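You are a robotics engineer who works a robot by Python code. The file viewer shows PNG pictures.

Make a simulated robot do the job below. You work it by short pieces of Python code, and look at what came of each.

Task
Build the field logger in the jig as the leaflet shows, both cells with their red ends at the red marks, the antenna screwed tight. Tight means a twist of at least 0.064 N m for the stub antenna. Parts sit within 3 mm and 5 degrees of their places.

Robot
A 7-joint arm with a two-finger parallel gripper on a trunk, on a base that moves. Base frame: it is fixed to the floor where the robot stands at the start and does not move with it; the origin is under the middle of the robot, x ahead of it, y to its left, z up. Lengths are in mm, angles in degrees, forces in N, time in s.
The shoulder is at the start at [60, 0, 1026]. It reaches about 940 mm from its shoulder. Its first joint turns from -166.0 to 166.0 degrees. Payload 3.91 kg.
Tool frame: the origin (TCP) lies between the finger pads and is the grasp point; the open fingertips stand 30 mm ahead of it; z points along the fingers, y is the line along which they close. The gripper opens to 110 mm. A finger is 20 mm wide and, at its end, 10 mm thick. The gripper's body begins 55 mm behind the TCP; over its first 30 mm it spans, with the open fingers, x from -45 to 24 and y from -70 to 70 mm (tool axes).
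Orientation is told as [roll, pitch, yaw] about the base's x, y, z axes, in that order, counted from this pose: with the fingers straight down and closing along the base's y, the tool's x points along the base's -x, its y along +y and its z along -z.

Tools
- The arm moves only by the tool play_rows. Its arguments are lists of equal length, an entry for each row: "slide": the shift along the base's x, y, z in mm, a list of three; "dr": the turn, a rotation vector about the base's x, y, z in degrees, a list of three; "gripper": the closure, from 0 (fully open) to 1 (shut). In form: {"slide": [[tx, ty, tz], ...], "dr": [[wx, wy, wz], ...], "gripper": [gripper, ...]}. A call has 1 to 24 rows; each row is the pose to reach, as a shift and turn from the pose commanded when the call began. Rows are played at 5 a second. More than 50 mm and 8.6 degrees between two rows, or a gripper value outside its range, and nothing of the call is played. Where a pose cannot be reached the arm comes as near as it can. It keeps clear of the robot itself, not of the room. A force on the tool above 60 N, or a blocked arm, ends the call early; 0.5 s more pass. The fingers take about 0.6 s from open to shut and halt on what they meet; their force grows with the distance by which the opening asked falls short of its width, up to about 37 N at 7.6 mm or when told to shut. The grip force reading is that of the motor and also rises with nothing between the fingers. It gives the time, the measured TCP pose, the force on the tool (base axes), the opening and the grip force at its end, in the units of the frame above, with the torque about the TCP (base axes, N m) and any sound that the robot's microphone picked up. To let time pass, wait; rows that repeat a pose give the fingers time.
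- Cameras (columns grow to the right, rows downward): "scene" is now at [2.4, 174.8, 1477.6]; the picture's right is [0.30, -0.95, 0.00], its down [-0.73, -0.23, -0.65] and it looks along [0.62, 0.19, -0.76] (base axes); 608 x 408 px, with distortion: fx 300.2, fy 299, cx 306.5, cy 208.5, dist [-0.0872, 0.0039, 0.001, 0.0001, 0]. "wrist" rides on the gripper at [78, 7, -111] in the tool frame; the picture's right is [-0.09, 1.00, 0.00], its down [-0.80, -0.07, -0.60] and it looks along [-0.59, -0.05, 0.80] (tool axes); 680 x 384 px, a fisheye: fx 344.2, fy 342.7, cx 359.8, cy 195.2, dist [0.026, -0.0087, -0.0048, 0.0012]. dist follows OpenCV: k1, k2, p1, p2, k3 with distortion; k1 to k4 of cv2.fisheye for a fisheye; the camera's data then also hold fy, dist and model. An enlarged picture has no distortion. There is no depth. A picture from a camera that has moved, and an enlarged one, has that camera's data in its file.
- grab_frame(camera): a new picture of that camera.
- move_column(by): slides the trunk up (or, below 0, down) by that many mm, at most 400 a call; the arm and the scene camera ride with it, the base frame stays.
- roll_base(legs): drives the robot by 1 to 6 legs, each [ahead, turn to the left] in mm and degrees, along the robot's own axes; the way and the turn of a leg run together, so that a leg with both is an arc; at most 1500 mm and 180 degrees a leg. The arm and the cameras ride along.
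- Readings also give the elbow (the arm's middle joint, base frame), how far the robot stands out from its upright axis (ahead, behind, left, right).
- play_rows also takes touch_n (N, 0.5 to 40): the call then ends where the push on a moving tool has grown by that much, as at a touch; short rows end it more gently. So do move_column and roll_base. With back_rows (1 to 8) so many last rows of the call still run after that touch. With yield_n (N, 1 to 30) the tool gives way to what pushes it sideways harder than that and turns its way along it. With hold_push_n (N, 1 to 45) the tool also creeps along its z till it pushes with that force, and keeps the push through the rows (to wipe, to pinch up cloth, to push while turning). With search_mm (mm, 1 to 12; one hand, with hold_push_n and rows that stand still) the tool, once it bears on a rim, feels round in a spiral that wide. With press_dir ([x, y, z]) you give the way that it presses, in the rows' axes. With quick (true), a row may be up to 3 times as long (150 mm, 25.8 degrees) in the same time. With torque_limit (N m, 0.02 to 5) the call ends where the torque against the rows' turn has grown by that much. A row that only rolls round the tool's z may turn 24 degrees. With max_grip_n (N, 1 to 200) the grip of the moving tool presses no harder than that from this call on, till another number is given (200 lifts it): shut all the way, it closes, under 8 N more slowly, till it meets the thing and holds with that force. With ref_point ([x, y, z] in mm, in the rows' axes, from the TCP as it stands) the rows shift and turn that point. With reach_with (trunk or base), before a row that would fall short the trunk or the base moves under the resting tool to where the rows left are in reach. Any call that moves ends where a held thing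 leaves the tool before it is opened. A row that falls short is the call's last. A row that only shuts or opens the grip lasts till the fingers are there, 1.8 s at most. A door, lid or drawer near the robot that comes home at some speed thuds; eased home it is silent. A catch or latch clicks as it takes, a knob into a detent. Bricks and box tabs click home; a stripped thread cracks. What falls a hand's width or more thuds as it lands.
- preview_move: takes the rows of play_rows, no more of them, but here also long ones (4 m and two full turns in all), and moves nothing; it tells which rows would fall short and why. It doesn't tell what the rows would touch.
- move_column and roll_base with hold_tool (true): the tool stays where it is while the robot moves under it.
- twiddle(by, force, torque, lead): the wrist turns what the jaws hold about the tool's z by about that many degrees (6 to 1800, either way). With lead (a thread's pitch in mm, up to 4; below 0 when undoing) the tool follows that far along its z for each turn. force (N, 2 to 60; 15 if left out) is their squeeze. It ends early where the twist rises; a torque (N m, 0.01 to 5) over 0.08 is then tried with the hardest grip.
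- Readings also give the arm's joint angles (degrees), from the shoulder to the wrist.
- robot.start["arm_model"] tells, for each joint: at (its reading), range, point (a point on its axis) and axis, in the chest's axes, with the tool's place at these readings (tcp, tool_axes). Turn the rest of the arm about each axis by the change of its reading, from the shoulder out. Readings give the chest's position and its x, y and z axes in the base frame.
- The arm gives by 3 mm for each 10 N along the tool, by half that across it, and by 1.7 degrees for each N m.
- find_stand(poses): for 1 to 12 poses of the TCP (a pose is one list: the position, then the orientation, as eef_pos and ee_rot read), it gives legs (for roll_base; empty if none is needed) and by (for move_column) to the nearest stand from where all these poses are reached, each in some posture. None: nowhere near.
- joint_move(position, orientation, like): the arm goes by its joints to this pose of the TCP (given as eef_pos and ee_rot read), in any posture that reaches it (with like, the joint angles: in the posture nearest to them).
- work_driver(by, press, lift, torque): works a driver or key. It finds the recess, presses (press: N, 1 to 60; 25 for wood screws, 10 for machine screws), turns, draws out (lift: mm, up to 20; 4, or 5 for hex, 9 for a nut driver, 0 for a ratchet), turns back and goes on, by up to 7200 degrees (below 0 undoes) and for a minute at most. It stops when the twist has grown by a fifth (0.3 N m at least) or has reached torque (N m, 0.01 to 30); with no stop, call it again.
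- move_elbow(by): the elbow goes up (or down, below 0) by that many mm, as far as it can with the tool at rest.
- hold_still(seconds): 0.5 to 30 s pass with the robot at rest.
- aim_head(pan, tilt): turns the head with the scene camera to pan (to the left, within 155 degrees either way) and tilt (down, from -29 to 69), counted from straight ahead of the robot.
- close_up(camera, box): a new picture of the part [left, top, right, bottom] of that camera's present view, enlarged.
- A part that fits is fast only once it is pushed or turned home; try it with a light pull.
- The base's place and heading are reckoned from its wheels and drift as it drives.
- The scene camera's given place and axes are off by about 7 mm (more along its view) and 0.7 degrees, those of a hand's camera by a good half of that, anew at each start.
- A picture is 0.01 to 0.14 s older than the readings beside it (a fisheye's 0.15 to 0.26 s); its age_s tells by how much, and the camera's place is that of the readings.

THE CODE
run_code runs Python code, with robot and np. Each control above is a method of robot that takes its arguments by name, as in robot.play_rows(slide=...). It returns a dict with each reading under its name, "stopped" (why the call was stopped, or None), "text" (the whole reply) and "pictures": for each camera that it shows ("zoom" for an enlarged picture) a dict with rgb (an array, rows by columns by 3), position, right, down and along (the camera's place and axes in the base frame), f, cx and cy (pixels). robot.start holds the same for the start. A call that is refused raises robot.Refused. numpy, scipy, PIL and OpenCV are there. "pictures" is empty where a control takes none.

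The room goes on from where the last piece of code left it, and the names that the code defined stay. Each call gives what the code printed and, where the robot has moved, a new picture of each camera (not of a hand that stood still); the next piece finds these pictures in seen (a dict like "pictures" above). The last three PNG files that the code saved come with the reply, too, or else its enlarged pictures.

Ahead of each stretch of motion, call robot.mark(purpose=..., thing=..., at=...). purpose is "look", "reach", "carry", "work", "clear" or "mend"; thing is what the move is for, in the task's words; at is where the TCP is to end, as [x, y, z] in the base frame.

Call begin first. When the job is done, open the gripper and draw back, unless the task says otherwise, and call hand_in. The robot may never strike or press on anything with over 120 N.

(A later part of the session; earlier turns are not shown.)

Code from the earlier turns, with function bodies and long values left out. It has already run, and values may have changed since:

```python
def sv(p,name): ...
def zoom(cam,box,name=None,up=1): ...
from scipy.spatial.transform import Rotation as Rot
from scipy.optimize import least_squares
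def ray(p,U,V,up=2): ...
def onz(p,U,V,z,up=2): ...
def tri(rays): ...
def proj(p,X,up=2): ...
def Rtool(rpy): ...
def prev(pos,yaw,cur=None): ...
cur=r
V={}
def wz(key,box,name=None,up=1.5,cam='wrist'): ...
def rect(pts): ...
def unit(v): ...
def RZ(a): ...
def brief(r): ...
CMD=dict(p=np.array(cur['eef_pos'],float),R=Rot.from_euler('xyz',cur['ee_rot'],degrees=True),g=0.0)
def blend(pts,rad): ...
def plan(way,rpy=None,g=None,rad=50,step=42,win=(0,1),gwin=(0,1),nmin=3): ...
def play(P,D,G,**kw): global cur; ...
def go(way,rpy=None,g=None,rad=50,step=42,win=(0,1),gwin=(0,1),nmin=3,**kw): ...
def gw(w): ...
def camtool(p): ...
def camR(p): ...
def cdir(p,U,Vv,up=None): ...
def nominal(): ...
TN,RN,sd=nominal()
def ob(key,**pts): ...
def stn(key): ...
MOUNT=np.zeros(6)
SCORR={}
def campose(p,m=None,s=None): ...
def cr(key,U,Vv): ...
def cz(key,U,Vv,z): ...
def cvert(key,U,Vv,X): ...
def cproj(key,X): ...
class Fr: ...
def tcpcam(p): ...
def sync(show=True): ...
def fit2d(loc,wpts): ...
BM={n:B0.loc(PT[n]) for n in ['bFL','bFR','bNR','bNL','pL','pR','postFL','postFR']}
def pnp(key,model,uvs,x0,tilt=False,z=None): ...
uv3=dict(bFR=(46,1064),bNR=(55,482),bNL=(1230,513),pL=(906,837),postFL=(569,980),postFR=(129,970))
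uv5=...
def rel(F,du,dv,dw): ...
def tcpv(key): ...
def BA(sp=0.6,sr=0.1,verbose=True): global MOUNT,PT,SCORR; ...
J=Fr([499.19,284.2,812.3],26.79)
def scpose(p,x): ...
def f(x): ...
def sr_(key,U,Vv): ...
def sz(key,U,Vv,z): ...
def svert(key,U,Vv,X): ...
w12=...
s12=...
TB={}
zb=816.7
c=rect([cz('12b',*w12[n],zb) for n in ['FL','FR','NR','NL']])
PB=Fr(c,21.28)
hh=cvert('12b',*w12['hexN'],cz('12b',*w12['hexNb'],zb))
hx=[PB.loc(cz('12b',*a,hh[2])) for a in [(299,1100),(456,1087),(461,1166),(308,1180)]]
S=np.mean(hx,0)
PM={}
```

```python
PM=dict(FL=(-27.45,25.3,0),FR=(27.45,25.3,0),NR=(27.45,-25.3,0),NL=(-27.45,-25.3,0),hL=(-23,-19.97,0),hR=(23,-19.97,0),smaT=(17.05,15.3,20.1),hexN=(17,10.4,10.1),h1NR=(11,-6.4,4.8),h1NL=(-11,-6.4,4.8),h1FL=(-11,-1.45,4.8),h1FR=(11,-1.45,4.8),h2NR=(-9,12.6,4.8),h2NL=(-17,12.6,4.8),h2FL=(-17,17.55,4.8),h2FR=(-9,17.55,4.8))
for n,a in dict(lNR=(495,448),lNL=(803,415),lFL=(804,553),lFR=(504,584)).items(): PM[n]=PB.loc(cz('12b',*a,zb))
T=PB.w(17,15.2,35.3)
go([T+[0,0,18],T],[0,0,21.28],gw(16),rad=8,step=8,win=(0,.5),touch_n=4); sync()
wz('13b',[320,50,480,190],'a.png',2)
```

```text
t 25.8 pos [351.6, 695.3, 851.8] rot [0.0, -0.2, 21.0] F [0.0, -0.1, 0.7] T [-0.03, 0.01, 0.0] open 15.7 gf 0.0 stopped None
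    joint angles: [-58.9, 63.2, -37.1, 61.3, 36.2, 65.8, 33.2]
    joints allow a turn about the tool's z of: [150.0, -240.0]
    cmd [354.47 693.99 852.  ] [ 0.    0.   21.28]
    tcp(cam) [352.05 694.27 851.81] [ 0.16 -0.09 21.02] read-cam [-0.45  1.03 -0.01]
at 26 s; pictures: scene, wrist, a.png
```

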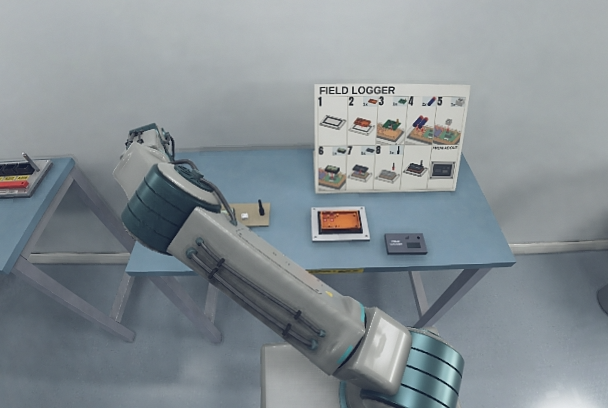

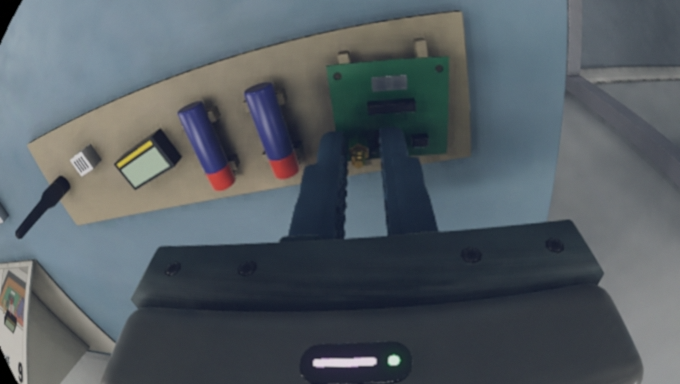

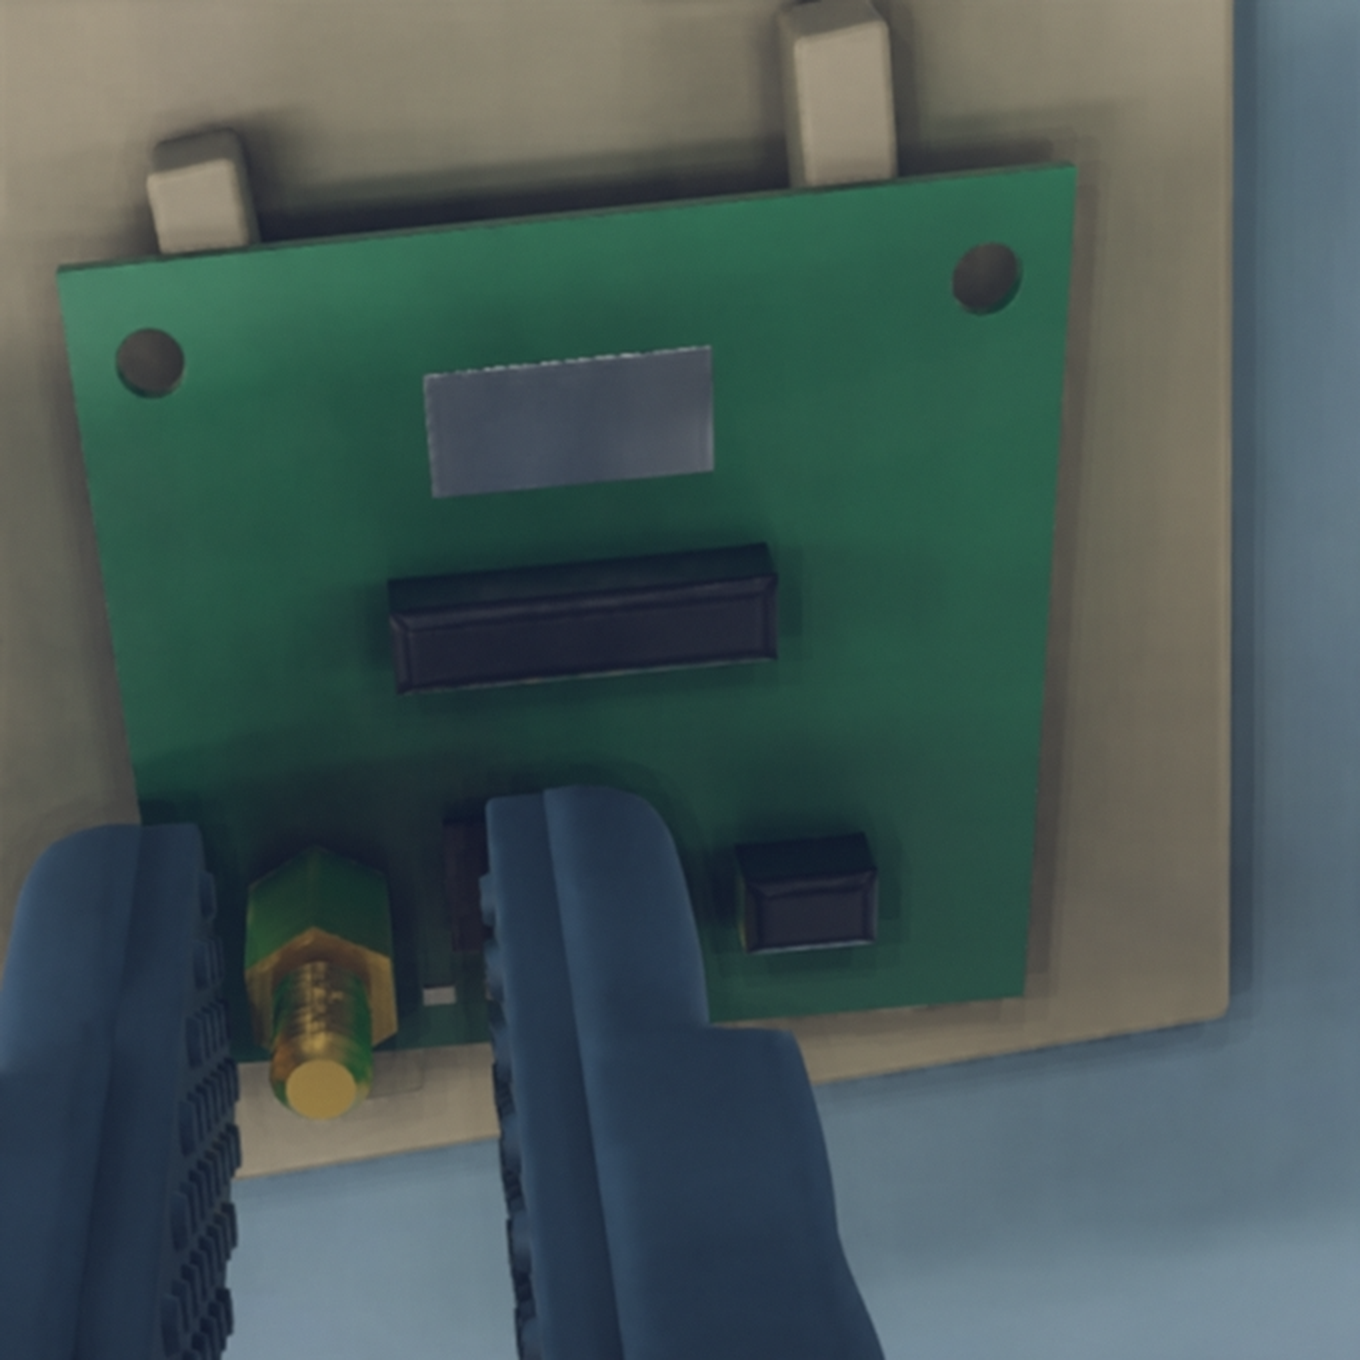

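```python
def toolray(key,U,Vv):
    Rc=Rot.from_rotvec(MOUNT[3:],degrees=True).as_matrix()@RN
    return TN+MOUNT[:3],Rc@cdir(V[key],U,Vv)
for uv in [(201,824),(486,799)]:
    o,d=toolray('13b',*uv); print(o+d*(29.81-o[2])/d[2])
w13=dict(FL=(1023,996),NR=(57,271),NL=(1076,166),hL=(987,278),hR=(150.5,363),smaT=(321,1089),hexN=(315,927),h1NL=(778,574),h1FL=(776,659),h1FR=(398,694),h2FL=(875,943),h2FR=(748,952),lNR=(423,376),lNL=(711,346),lFL=(714,469),lFR=(433,497))
F=pnp('13b',PM,w13,[334,704,816,21]); F2=pnp('13b',PM,w13,[334,704,816,21],True)
print(F.loc(tcpv('13b')[0]),F2.loc(tcpv('13b')[0]),tcpv('13b')[1].as_euler('xyz',degrees=True))
```

```text
[ 9.57 -8.37 29.81]
[ 9.62  8.49 29.81]
pnp 13b [333.09 702.88 815.68  21.31] res [0.07 0.12 0.13 0.11 0.05 0.09 0.09 0.03 0.17 0.13 0.18 0.17 0.04 0.05 0.07 0.11]
pnp 13b [333.11 702.87 815.72  21.23  -0.16  -0.51] res [0.08 0.1  0.07 0.06 0.04 0.12 0.08 0.06 0.19 0.12 0.15 0.17 0.03 0.05 0.07 0.11]
[14.9  14.53 36.12] [15.08 14.8  35.9 ] [ 0.16 -0.09 21.02]
at 26 s; pictures: none, as the robot has not moved
```

```python
d=rel(PB,2.0,0.4,-0.6)
play([d*0.7,d,d,d],[[0,0,.2]]*4,[gw(16),gw(16),1,1],max_grip_n=22); sync()
wz('14b',[320,50,480,190],'a.png',2)
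```

```text
t 27.3 pos [351.1, 692.6, 851.5] rot [0.2, -0.2, 21.5] F [0.4, 0.0, 0.9] T [-0.02, 0.02, 0.0] open 8.8 gf 25.5 stopped None
    mean force: [0.35, -0.13, 0.6]
    joint angles: [-58.9, 62.8, -36.9, 62.0, 36.0, 65.5, 32.5]
    joints allow a turn about the tool's z of: [150.0, -240.0]
    cmd [353.15 692.56 851.21] [ 0.16 -0.09 21.22]
    tcp(cam) [353.74 691.32 851.72] [ 0.05 -0.02 21.4 ] read-cam [-2.64  1.28 -0.22]
at 27 s; pictures: scene, wrist, a.png
```

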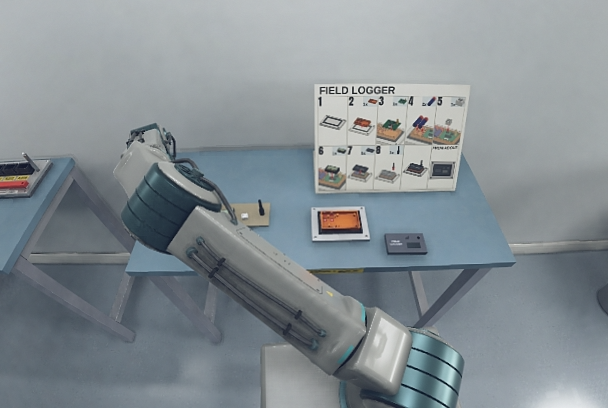

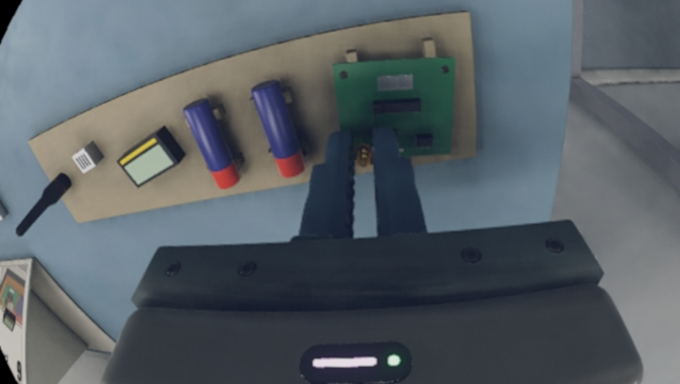

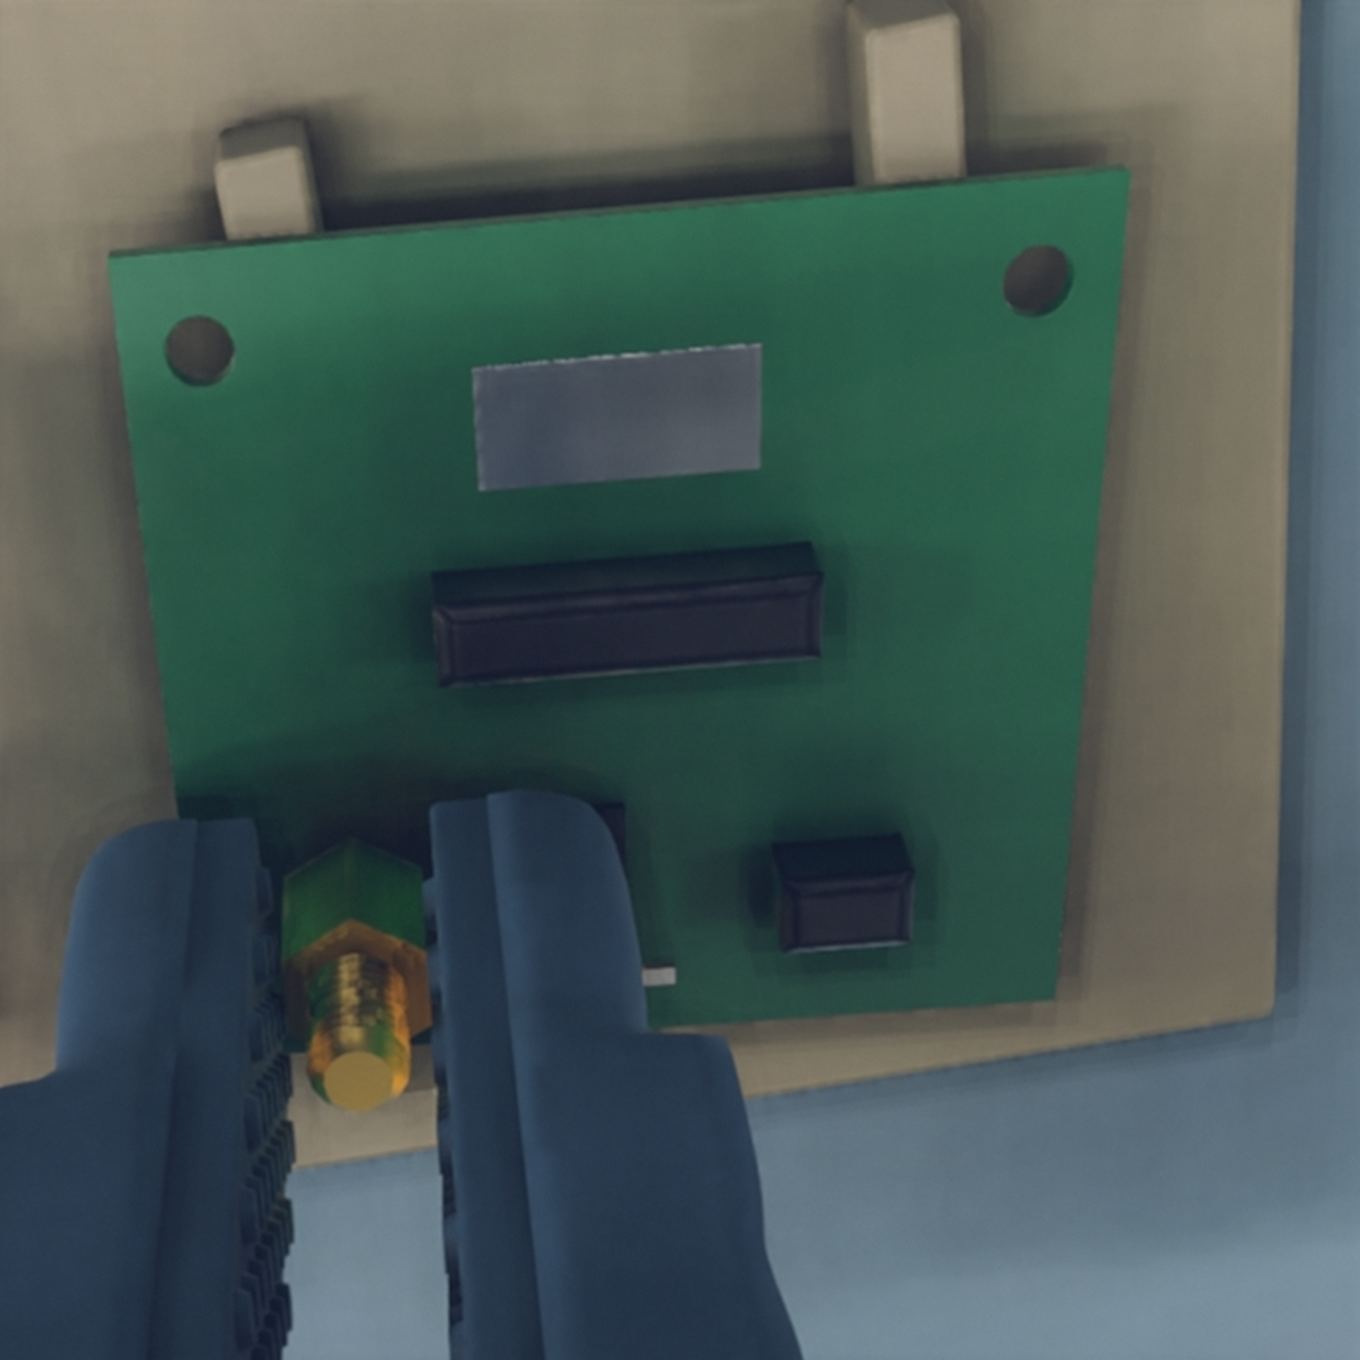

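```python
def plan(way,rpy=None,g=None,rad=50,step=42,win=(0,1),gwin=(0,1),nmin=3,tail=4.0):
    pts=blend([CMD['p']]+list(way),rad)
    s=np.r_[0,np.cumsum(np.linalg.norm(np.diff(pts,axis=0),axis=1))]; L=max(s[-1],1e-6)
    rv=np.zeros(3) if rpy is None else (Rot.from_euler('xyz',rpy,degrees=True)*CMD['R'].inv()).as_rotvec(degrees=True)
    g=CMD['g'] if g is None else g
    for n in range(nmin,200):
        v=np.minimum(1,np.minimum((np.arange(n)+1)/2.5,((n-np.arange(n))/(tail if step>15 else 2))**(2 if step>15 else 1))); u=np.cumsum(v)/v.sum()
        P=np.array([np.interp(u*L,s,pts[:,k]) for k in range(3)]).T-CMD['p']
        w=np.clip((u-win[0])/(win[1]-win[0]),0,1); D=w[:,None]*rv
        if np.linalg.norm(np.diff(np.r_[[np.zeros(3)],P],axis=0),axis=1).max()<=step and np.linalg.norm(np.diff(np.r_[[np.zeros(3)],D],axis=0),axis=1).max()<=8.3: break
    G=CMD['g']+(g-CMD['g'])*np.clip((u-gwin[0])/(gwin[1]-gwin[0]),0,1)
    return P,D,np.clip(G,0,1)
def sync(show=True):
    p=robot.grab_frame(camera='wrist')['pictures']['wrist']
    t,R=tcpcam(p); t2=np.array(cur['eef_pos']); R2=Rot.from_euler('xyz',cur['ee_rot'],degrees=True)
    old=CMD['p'].copy(); CMD['p']=(t+t2)/2; CMD['R']=Rot.concatenate([R,R2]).mean()
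    if show: print('    est',CMD['p'],CMD['R'].as_euler('xyz',degrees=True),'est-cmd',CMD['p']-old,'read-cam',t2-t)
sync()
w14=dict(FL=(1055,999),NR=(109,257),NL=(1130,171),hL=(1038,280),hR=(200,351),smaT=(359,1081),hexN=(351,921),h1NL=(823,572),h1FL=(820,656),h1FR=(440,686),h2FL=(910,943),h2FR=(784,951),lNR=(472,368),lNL=(762,344),lFL=(761,468),lFR=(479,490))
F=pnp('14b',PM,w14,[334,704,816,21]); print(F.loc(tcpv('14b')[0]),tcpv('14b')[1].as_euler('xyz',degrees=True))
dyaw=tcpv('14b')[1].as_euler('xyz',degrees=True)[2]-F.yaw
BJ=Fr([499.4,284.15,812.8],26.75)   # base's frame in the jig
T=BJ.w(18.75+17,15.0,0); T[2]=870.5; print(T,dyaw)
robot.mark(purpose='carry',thing='circuit board',at=[T[0],T[1],859])
c=CMD['p']
go([[c[0],c[1],935],[T[0],T[1],935],T],[0,0,26.75+dyaw],rad=45,step=42,win=(.15,.85)); sync()
wz('15b',[300,30,530,200],'a.png',2)
```

```text
est [352.42 691.96 851.61] [ 0.12 -0.11 21.45] est-cmd [-1.32  0.64 -0.11] read-cam [-2.64  1.28 -0.22]
pnp 14b [333.82 702.02 815.5   20.77] res [0.07 0.13 0.1  0.11 0.05 0.11 0.11 0.07 0.09 0.08 0.14 0.21 0.07 0.04 0.05 0.12]
[17.06 14.83 36.21] [ 0.05 -0.02 21.4 ]
[528.89 258.98 870.5 ] 0.6313933726239576
t 31.2 pos [529.4, 259.8, 870.4] rot [-0.1, -0.2, 27.2] F [-0.2, 0.3, -0.8] T [0.03, 0.0, 0.01] open 8.8 gf 25.0 stopped None
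    joint angles: [-29.5, 32.7, -39.3, 120.0, 33.4, 38.2, -28.6]
    joints allow a turn about the tool's z of: [230.0, -230.0]
    cmd [528.89 258.98 870.5 ] [ 0.    0.   27.38]
    est [529.67 259.49 870.65] [-0.15 -0.16 27.11] est-cmd [0.78 0.52 0.15] read-cam [-0.53  0.61 -0.49]
at 31 s; pictures: scene, wrist, a.png
```

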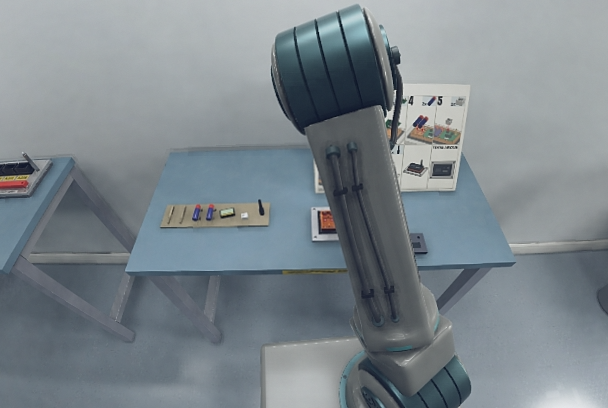

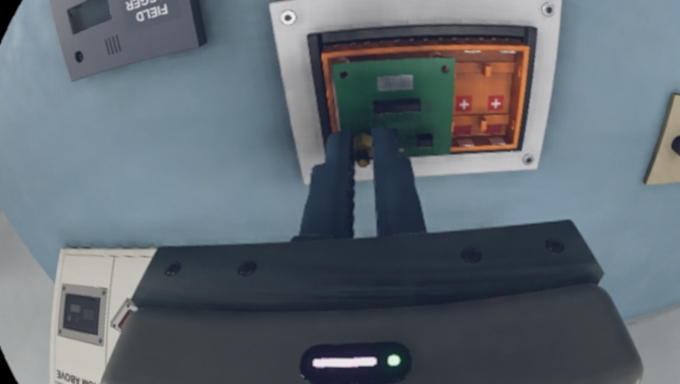

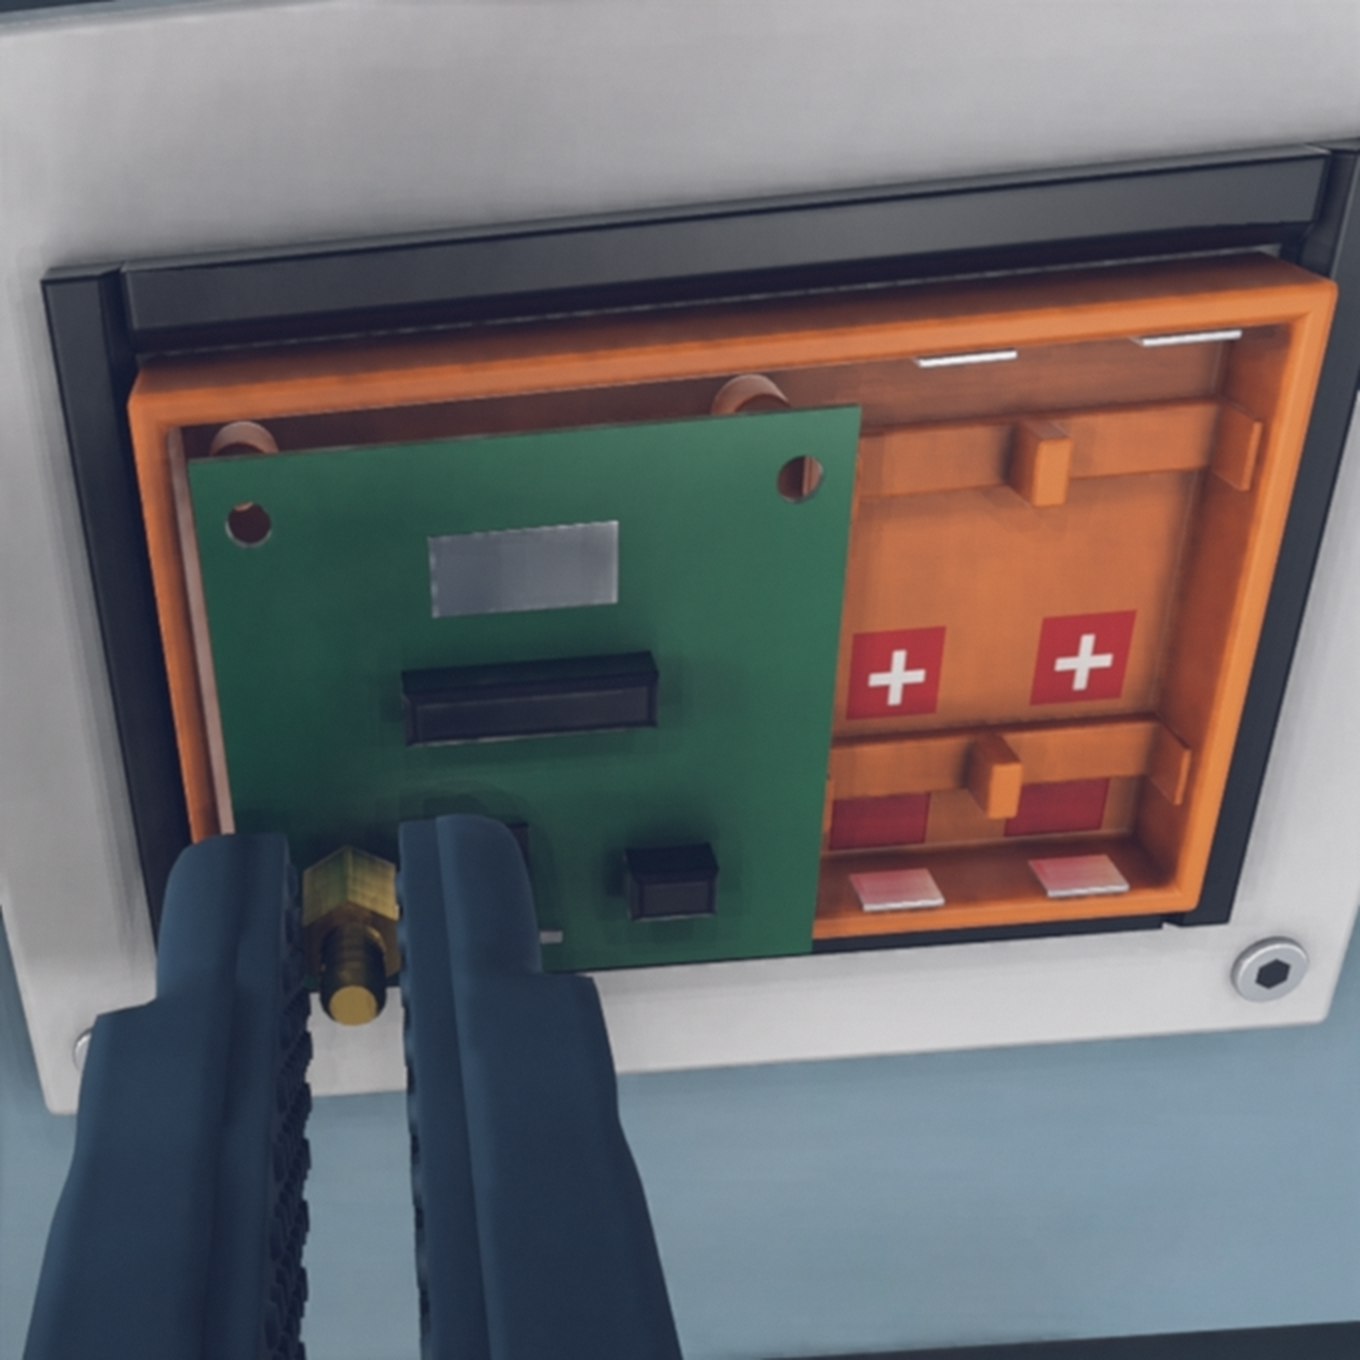

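```python
BV={
'1base':dict(pR=(927,719),pL=(1055,638),postFL=(880,915),postFR=(575,1102),bFL=(1238,808),bFR=(563,1217),bNR=(163,768),bNL=(862,294),pegL=(596,596),pegR=(281,802),cNL=(801,382),cNR=(669,471),cFL=(1140,832),cFR=(1011,910)),
'2base':dict(pR=(923,745),pL=(1117,729),postFL=(764,920),postFR=(293,958),bFL=(1248,990),bFR=(220,1068),bNR=(64,468),bNL=(1285,356),pegL=(725,516),pegR=(186,563),cNL=(1142,411),cNR=(917,431),cFL=(1128,969),cFR=(937,985),sL=(728,497),sR=(197,547)),
'3base':dict(uv3,pegL=(669,599),pegR=(150,591),cNL=(1087,548),cNR=(877,541.5),sL=(662,589),sR=(150,574)),
'4base2':dict(bFR=(184,1044),bNR=(73,483),bNL=(1265,416),bFL=(1153,1002),pL=(1043.5,756),pR=(861,765),postFL=(703.5,922),postFR=(257.5,942),pegL=(710,546),pegR=(186,574),cNL=(1123,462),cNR=(904,473),cFL=(1044,981),cFR=(864,990),sL=(709,527),sR=(195,559)),
'5base':dict(uv5,pegL=(726,541),pegR=(170,590),cNL=(1162,437),cNR=(926,460),cFL=(1125,967),cFR=(932,982),sL=(727,520),sR=(183,571)),
'15b':dict(bNR=(127,400),bNL=(1338,284),bFL=(1196,909),pL=(1083,662),pR=(896.5,677),cNL=(1191,338),cNR=(968,359),cFL=(1087,891),cFR=(903,906)),
}
def modelBA(views,M0,fix,level=(),poses=None):
    names=sorted({n for v in views.values() for n in v}); ks=list(views)
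    P0=[]
    for k in ks:
        uv={n:u for n,u in views[k].items() if n in M0}
        o,d=cr(k,*list(uv.values())[0]); g=o+d*(812-o[2])/d[2]
        import io,contextlib
        with contextlib.redirect_stdout(io.StringIO()): F=pnp(k,M0,uv,[g[0],g[1],810,35])
        o,R=campose(V[k],MOUNT,SCORR.get(stn(k))); P0.append((F.loc(o),F.M.T@R))
    X0=[]
    for n in names:
        if n in M0: X0.append(M0[n])
        else: X0.append(tri([(P0[i][0],P0[i][1]@cdir(V[k],*views[k][n])) for i,k in enumerate(ks) if n in views[k]])[0])
    D={(k,n):cdir(V[k],*views[k][n]) for k in ks for n in views[k]}
    def f(x):
        X=dict(zip(names,x[6*len(ks):].reshape(-1,3))); res=[]
        for i,k in enumerate(ks):
            s=x[6*i:6*i+6]; o=P0[i][0]+s[:3]; R=Rot.from_rotvec(s[3:],degrees=True).as_matrix()@P0[i][1]
            for n in views[k]: res.append((unit(R.T@(X[n]-o))-D[k,n])/0.0005)
            res.append(s[3:5]/0.15)
        res.append(fix(X))
        for L in level:
            z=np.array([X[n][2] for n in L]); res.append((z-z.mean())/0.05)
        return np.concatenate(res)
    s=least_squares(f,np.r_[np.zeros(6*len(ks)),np.ravel(X0)],loss='soft_l1',f_scale=2,x_scale='jac',max_nfev=30)
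    print('cost',s.cost,len(s.fun))
    return dict(zip(names,s.x[6*len(ks):].reshape(-1,3)))
def fixb(X):
    c=(X['bFL']+X['bFR']+X['bNR']+X['bNL'])/4; e=(X['bFR']+X['bNR']-X['bFL']-X['bNL'])/2
    return np.r_[c-[0,0,14.5],e[1],e[0]-99.45]/0.01
BM2=modelBA(BV,BM,fixb,[['bFL','bFR','bNR','bNL'],['pR','pL'],['postFL','postFR','sL','sR'],['pegL','pegR'],['cNL','cNR','cFL','cFR']])
for n,x in BM2.items(): print(n,x)
FB=pnp('15b',BM2,BV['15b'],[499,284,812,27])
w15=dict(FL=(812,952),NR=(188,461),NL=(861,406),hL=(800,479),hR=(248.5,524),smaT=(352.5,1004),h1NL=(658,675),h1FL=(657,724),h1FR=(409,746),h2FL=(716,914),h2FR=(633,920),lNR=(428,537),lNL=(619,520),lFL=(618,602),lFR=(433,618))
FP=pnp('15b',PM,w15,[516,250,835,27]); FP2=pnp('15b',PM,w15,[516,250,835,27],True)
for F in (FP,FP2): print([FB.loc(F.w(*PM[n])) for n in ['hL','hR','FL','FR','NR','NL']],F.yaw-FB.yaw)
```

```text
cost 43.73385245412976 282
bFL [-49.75  28.74  14.52]
bFR [49.66 28.66 14.5 ]
bNL [-49.7  -28.74  14.49]
bNR [ 49.79 -28.66  14.49]
cFL [-38.39  25.46  14.75]
cFR [-20.29  25.56  14.76]
cNL [-38.47 -25.66  14.76]
cNR [-20.31 -25.67  14.76]
pL [-38.61   6.19   3.44]
pR [-20.51   6.21   3.43]
pegL [ -4.17 -20.09  13.9 ]
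pegR [ 41.53 -20.04  13.92]
postFL [-4.48 19.49 10.38]
postFR [41.22 19.45 10.36]
sL [ -4.44 -20.37  10.37]
sR [ 41.27 -20.22  10.37]
pnp 15b [500.82 282.99 812.94  26.83] res [0.01 0.07 0.06 0.05 0.03 0.04 0.08 0.04 0.04]
pnp 15b [509.22 267.79 834.4   26.4 ] res [0.03 0.24 0.14 0.15 0.11 0.03 0.35 0.17 0.29 0.09 0.22 0.01 0.02 0.03 0.06]
pnp 15b [509.24 267.78 834.45  26.33  -0.11  -0.46] res [0.07 0.22 0.09 0.11 0.11 0.06 0.38 0.16 0.28 0.08 0.2  0.02 0.03 0.04 0.06]
[array([ -5.8 , -19.16,  21.46]), array([ 40.2 , -19.5 ,  21.46]), array([-9.91, 26.15, 21.46]), array([44.99, 25.74, 21.46]), array([ 44.61, -24.86,  21.46]), array([-10.29, -24.45,  21.46])] -0.4290619817621639
[array([ -5.81, -19.12,  21.25]), array([ 40.19, -19.52,  21.5 ]), array([-9.87, 26.19, 21.52]), array([45.03, 25.71, 21.81]), array([ 44.59, -24.89,  21.49]), array([-10.31, -24.41,  21.2 ])] -0.49959285545618926
at 31 s; pictures: none, as the robot has not moved
```

```python
PM={n:np.array(x,float)*45.72/46 for n,x in PM.items()}; BM=BM2
c=CMD['p'].copy(); d=rel(J,1.0,-0.3,0)
P_=[d*0.8+[0,0,-1.5],d+[0,0,-3.5],d+[0,0,-5.5],d+[0,0,-7.5],d+[0,0,-9.5],d+[0,0,-11.5],d+[0,0,-13.5]]
D_=[[0,0,.35]]+[[0,0,.45]]*6
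play(P_,D_,[1]*7,touch_n=4); sync()
wz('16b',[300,30,540,200],'a.png',2)
```

```text
t 33.3 pos [529.8, 258.5, 859.8] rot [-0.1, -0.2, 27.5] F [0.3, 0.4, 0.0] T [0.02, -0.02, -0.02] open 8.8 gf 25.3 stopped stopped in row 7: the force on the tool changed by as much as was asked; the commanded pose now lies on the row's line, as far along as the tool got
    joint angles: [-29.0, 34.0, -38.9, 120.4, 35.4, 37.1, -31.1]
    joints allow a turn about the tool's z of: [230.0, -230.0]
    stopped in row 7: the force on the tool changed by as much as was asked; the commanded pose now lies on the row's line, as far along as the tool got
    cmd [529.8 258.5 859.8] [-0.1 -0.2 27.5]
    est [530.16 258.33 859.82] [-0.14 -0.15 27.49] est-cmd [ 0.36 -0.17  0.02] read-cam [-0.71  0.34 -0.04]
at 33 s; pictures: scene, wrist, a.png
```

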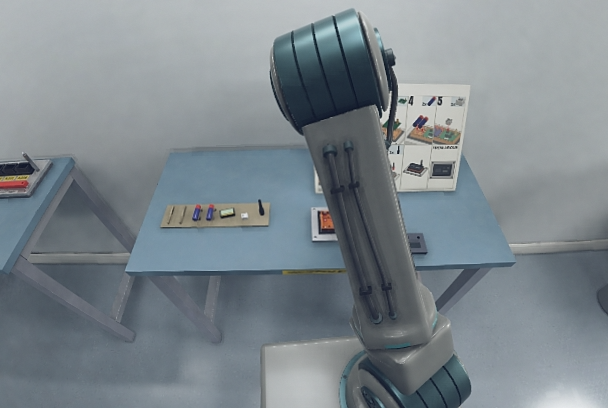

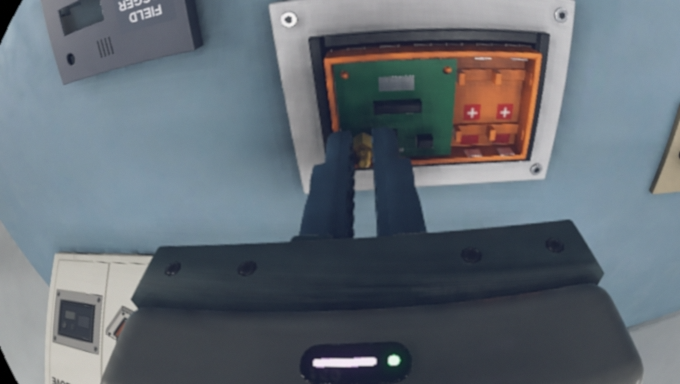

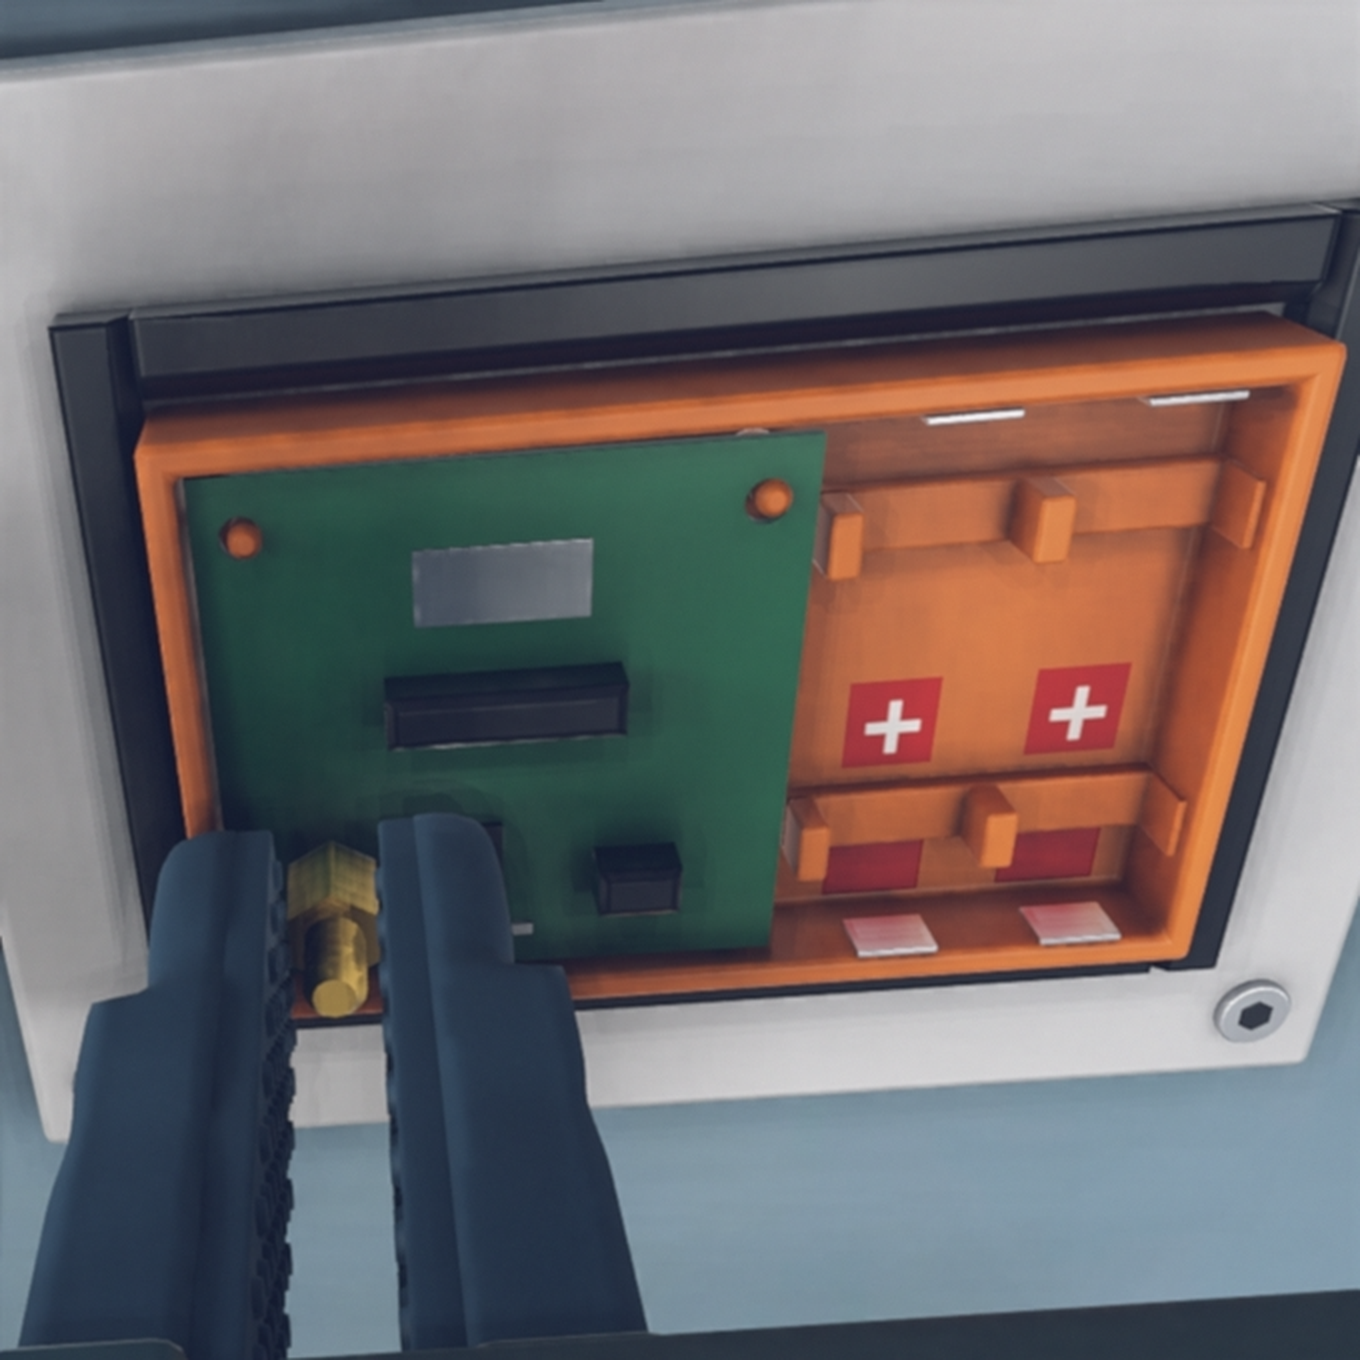

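```python
b16=dict(bNR=(134,455),bNL=(1347,345),bFL=(1187,956),pL=(1077.5,713),pR=(893,726.5),cNL=(1200,398),cNR=(976,417),cFL=(1079,940),cFR=(897,953),pegL=(772,499),pegR=(240,540))
FB=pnp('16b',BM,b16,[499,284,812,27])
w16=dict(FL=(770,945),NL=(826,431),smaT=(336,998),h1NL=(629,685),h1FL=(627,732),h1FR=(391,750),h2FL=(679,908),h2FR=(600,914),lNR=(412,552),lNL=(593,539),lFL=(591,615),lFR=(416,627))
FP=pnp('16b',PM,w16,[516,250,825,27]); FP2=pnp('16b',PM,w16,[516,250,825,27],True)
for F in (FP,FP2): print([FB.loc(F.w(*PM[n])) for n in ['hL','hR','FL','FR','NR','NL']],F.yaw-FB.yaw)
print(FB.loc(tcpv('16b')[0]))
```

```text
pnp 16b [500.94 283.63 811.83  26.86] res [0.35 0.08 0.21 0.06 0.03 0.08 0.1  0.12 0.07 0.12 0.38]
pnp 16b [509.64 266.88 823.92  26.38] res [0.27 0.25 0.44 0.37 0.07 0.19 0.33 0.14 0.03 0.11 0.06 0.16]
pnp 16b [509.38 266.65 824.53  26.3   -0.88   1.35] res [0.11 0.17 0.16 0.28 0.14 0.22 0.2  0.07 0.06 0.08 0.02 0.19]
[array([ -4.15, -19.46,  12.09]), array([ 41.57, -19.85,  12.09]), array([-8.19, 25.57, 12.09]), array([46.37, 25.11, 12.09]), array([ 45.95, -25.18,  12.09]), array([ -8.62, -24.72,  12.09])] -0.48293638605157696
[array([ -4.09, -19.76,  13.18]), array([ 41.62, -20.21,  13.33]), array([-8.07, 25.26, 11.91]), array([46.49, 24.73, 12.09]), array([ 45.99, -25.54,  13.5 ]), array([ -8.57, -25.01,  13.31])] -0.5615060628118336
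[36.08 14.88 48.01]
at 33 s; pictures: none, as the robot has not moved
```

```python
wz('16c',[320,50,480,190],'a.png',2)
wz('16d',[430,50,480,100],'b.png',1.5)
```

```text
at 33 s; pictures: a.png, b.png
```

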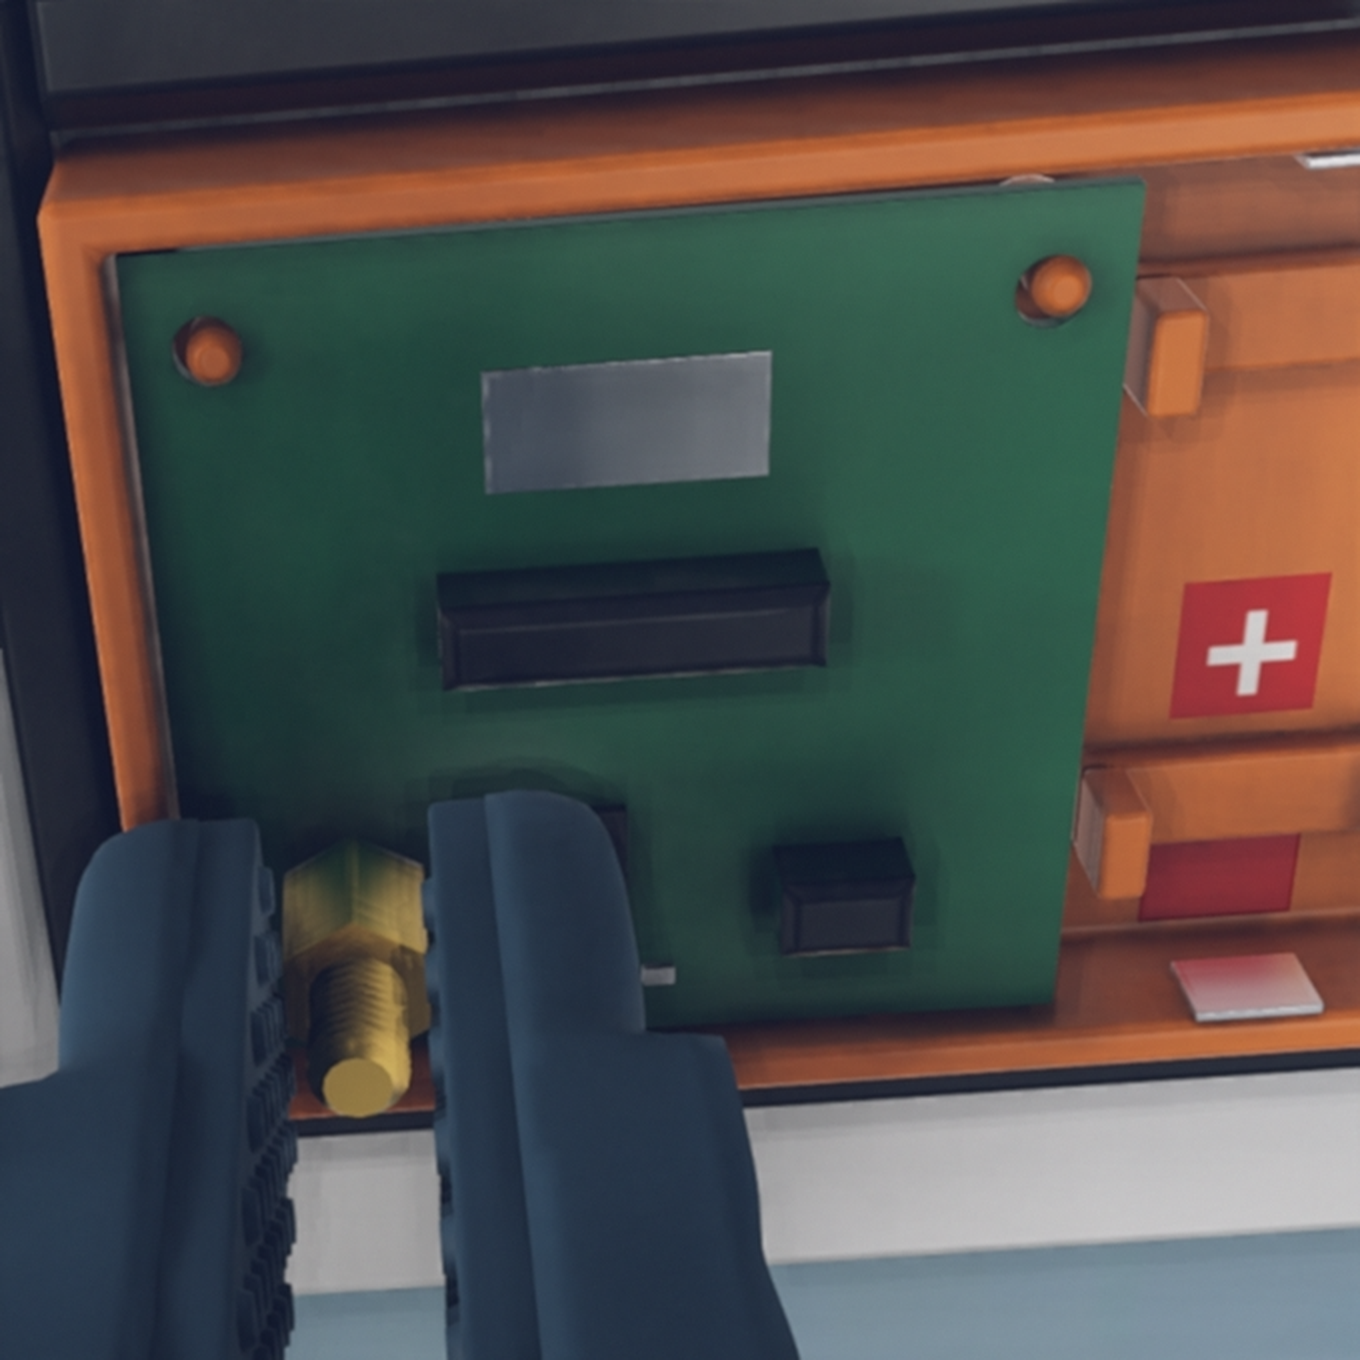

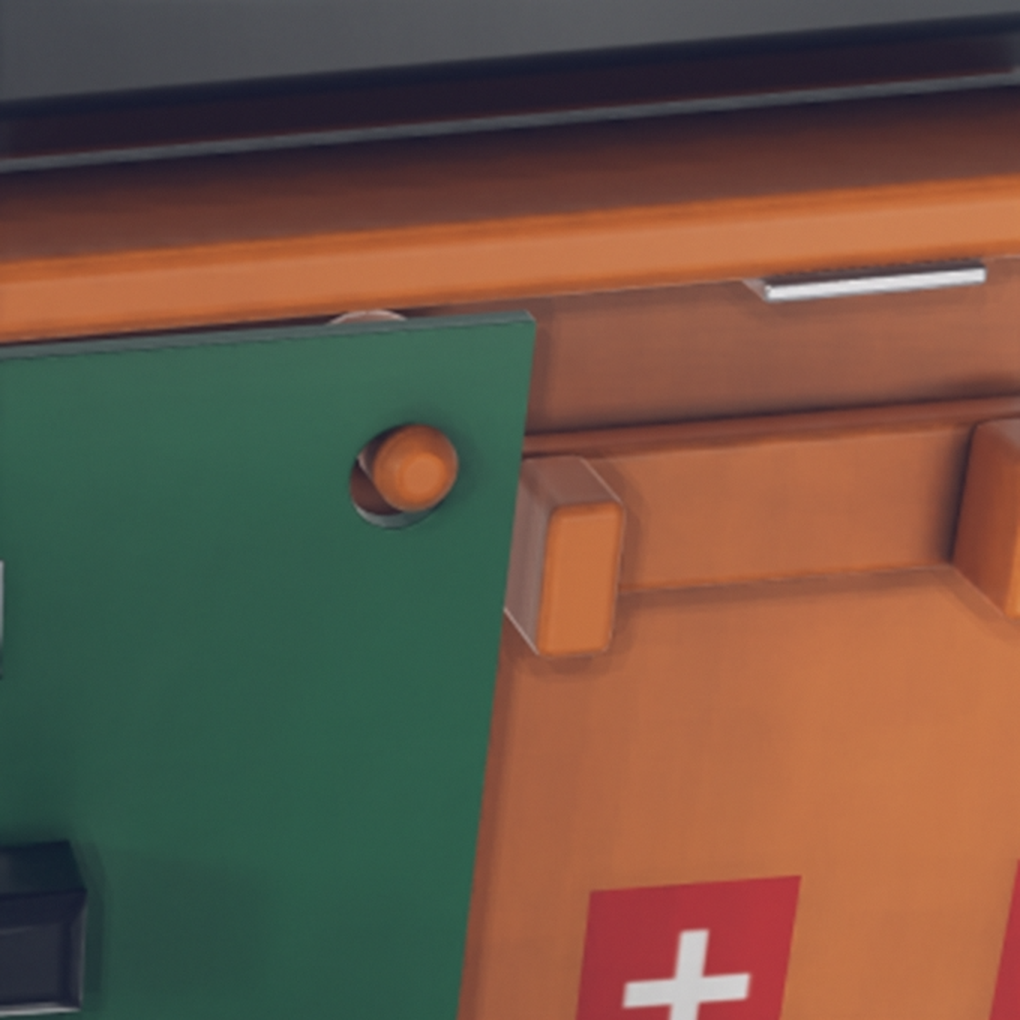

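```python
w16c=dict(FL=(1055,1003),NL=(1145,183),smaT=(359,1088),h1NL=(830,581),h1FL=(827,665),h1FR=(444,690),h2FL=(911,947),h2FR=(785,955),lNR=(481,373),lNL=(772,351),lFL=(769,474),lFR=(486,494),hL=(1051,291),hR=(207,351))
F2=pnp('16c',PM,w16c,[516,250,825,27],True)
print([FB.loc(F2.w(*PM[n])) for n in ['hL','hR','FL','FR','NR','NL']],F2.yaw-FB.yaw)
for z in (12.5,13.5,14.5): print(z,FB.loc(cz('16d',401,476,FB.c[2]+z)),FB.loc(cz('16d',420,472,FB.c[2]+z)),FB.loc(cz('16c',207,351,FB.c[2]+z)),FB.loc(cz('16c',212,358,FB.c[2]+z)))
```

```text
pnp 16c [509.27 266.56 825.04  26.25  -0.76   1.11] res [0.04 0.09 0.13 0.08 0.06 0.04 0.08 0.2  0.04 0.03 0.04 0.1  0.05 0.11]
[array([ -4.07, -19.87,  13.59]), array([ 41.64, -20.36,  13.75]), array([-8.01, 25.15, 12.54]), array([46.55, 24.57, 12.72]), array([ 46.01, -25.7 ,  13.88]), array([ -8.55, -25.12,  13.7 ])] -0.6124752316227884
12.5 [ -4.26 -19.52  12.5 ] [ -4.97 -19.61  12.5 ] [ 41.71 -20.1   12.5 ] [ 41.48 -19.7   12.5 ]
13.5 [ -4.03 -19.83  13.5 ] [ -4.73 -19.92  13.5 ] [ 41.64 -20.4   13.5 ] [ 41.41 -20.    13.5 ]
14.5 [ -3.79 -20.13  14.5 ] [ -4.49 -20.22  14.5 ] [ 41.56 -20.69  14.5 ] [ 41.33 -20.3   14.5 ]
at 33 s; pictures: none, as the robot has not moved
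```

```python
d=rel(J,-0.7,0.2,0)
play([d,d,d,d],[[0,0,.55]]*4,[1,1,gw(16),gw(16)]); sync()
wz('17c',[320,50,480,190],'a.png',2)
wz('17b',[300,30,540,200],'b.png',2)
```

```text
t 34.4 pos [529.7, 258.8, 859.8] rot [0.0, -0.3, 28.5] F [-0.7, -0.7, 0.3] T [0.0, 0.04, 0.03] open 15.9 gf 0.0 stopped None
    mean force: [-0.19, 0.31, 0.09]
    joint angles: [-28.8, 34.0, -38.6, 120.4, 35.2, 37.0, -31.8]
    joints allow a turn about the tool's z of: [230.0, -230.0]
    cmd [530.02 259.04 859.82] [-0.14 -0.15 28.04]
    est [530.01 258.62 860.08] [-0.11 -0.17 28.46] est-cmd [-0.01 -0.43  0.26] read-cam [-0.62  0.37 -0.56]
at 34 s; pictures: scene, wrist, a.png, b.png
```

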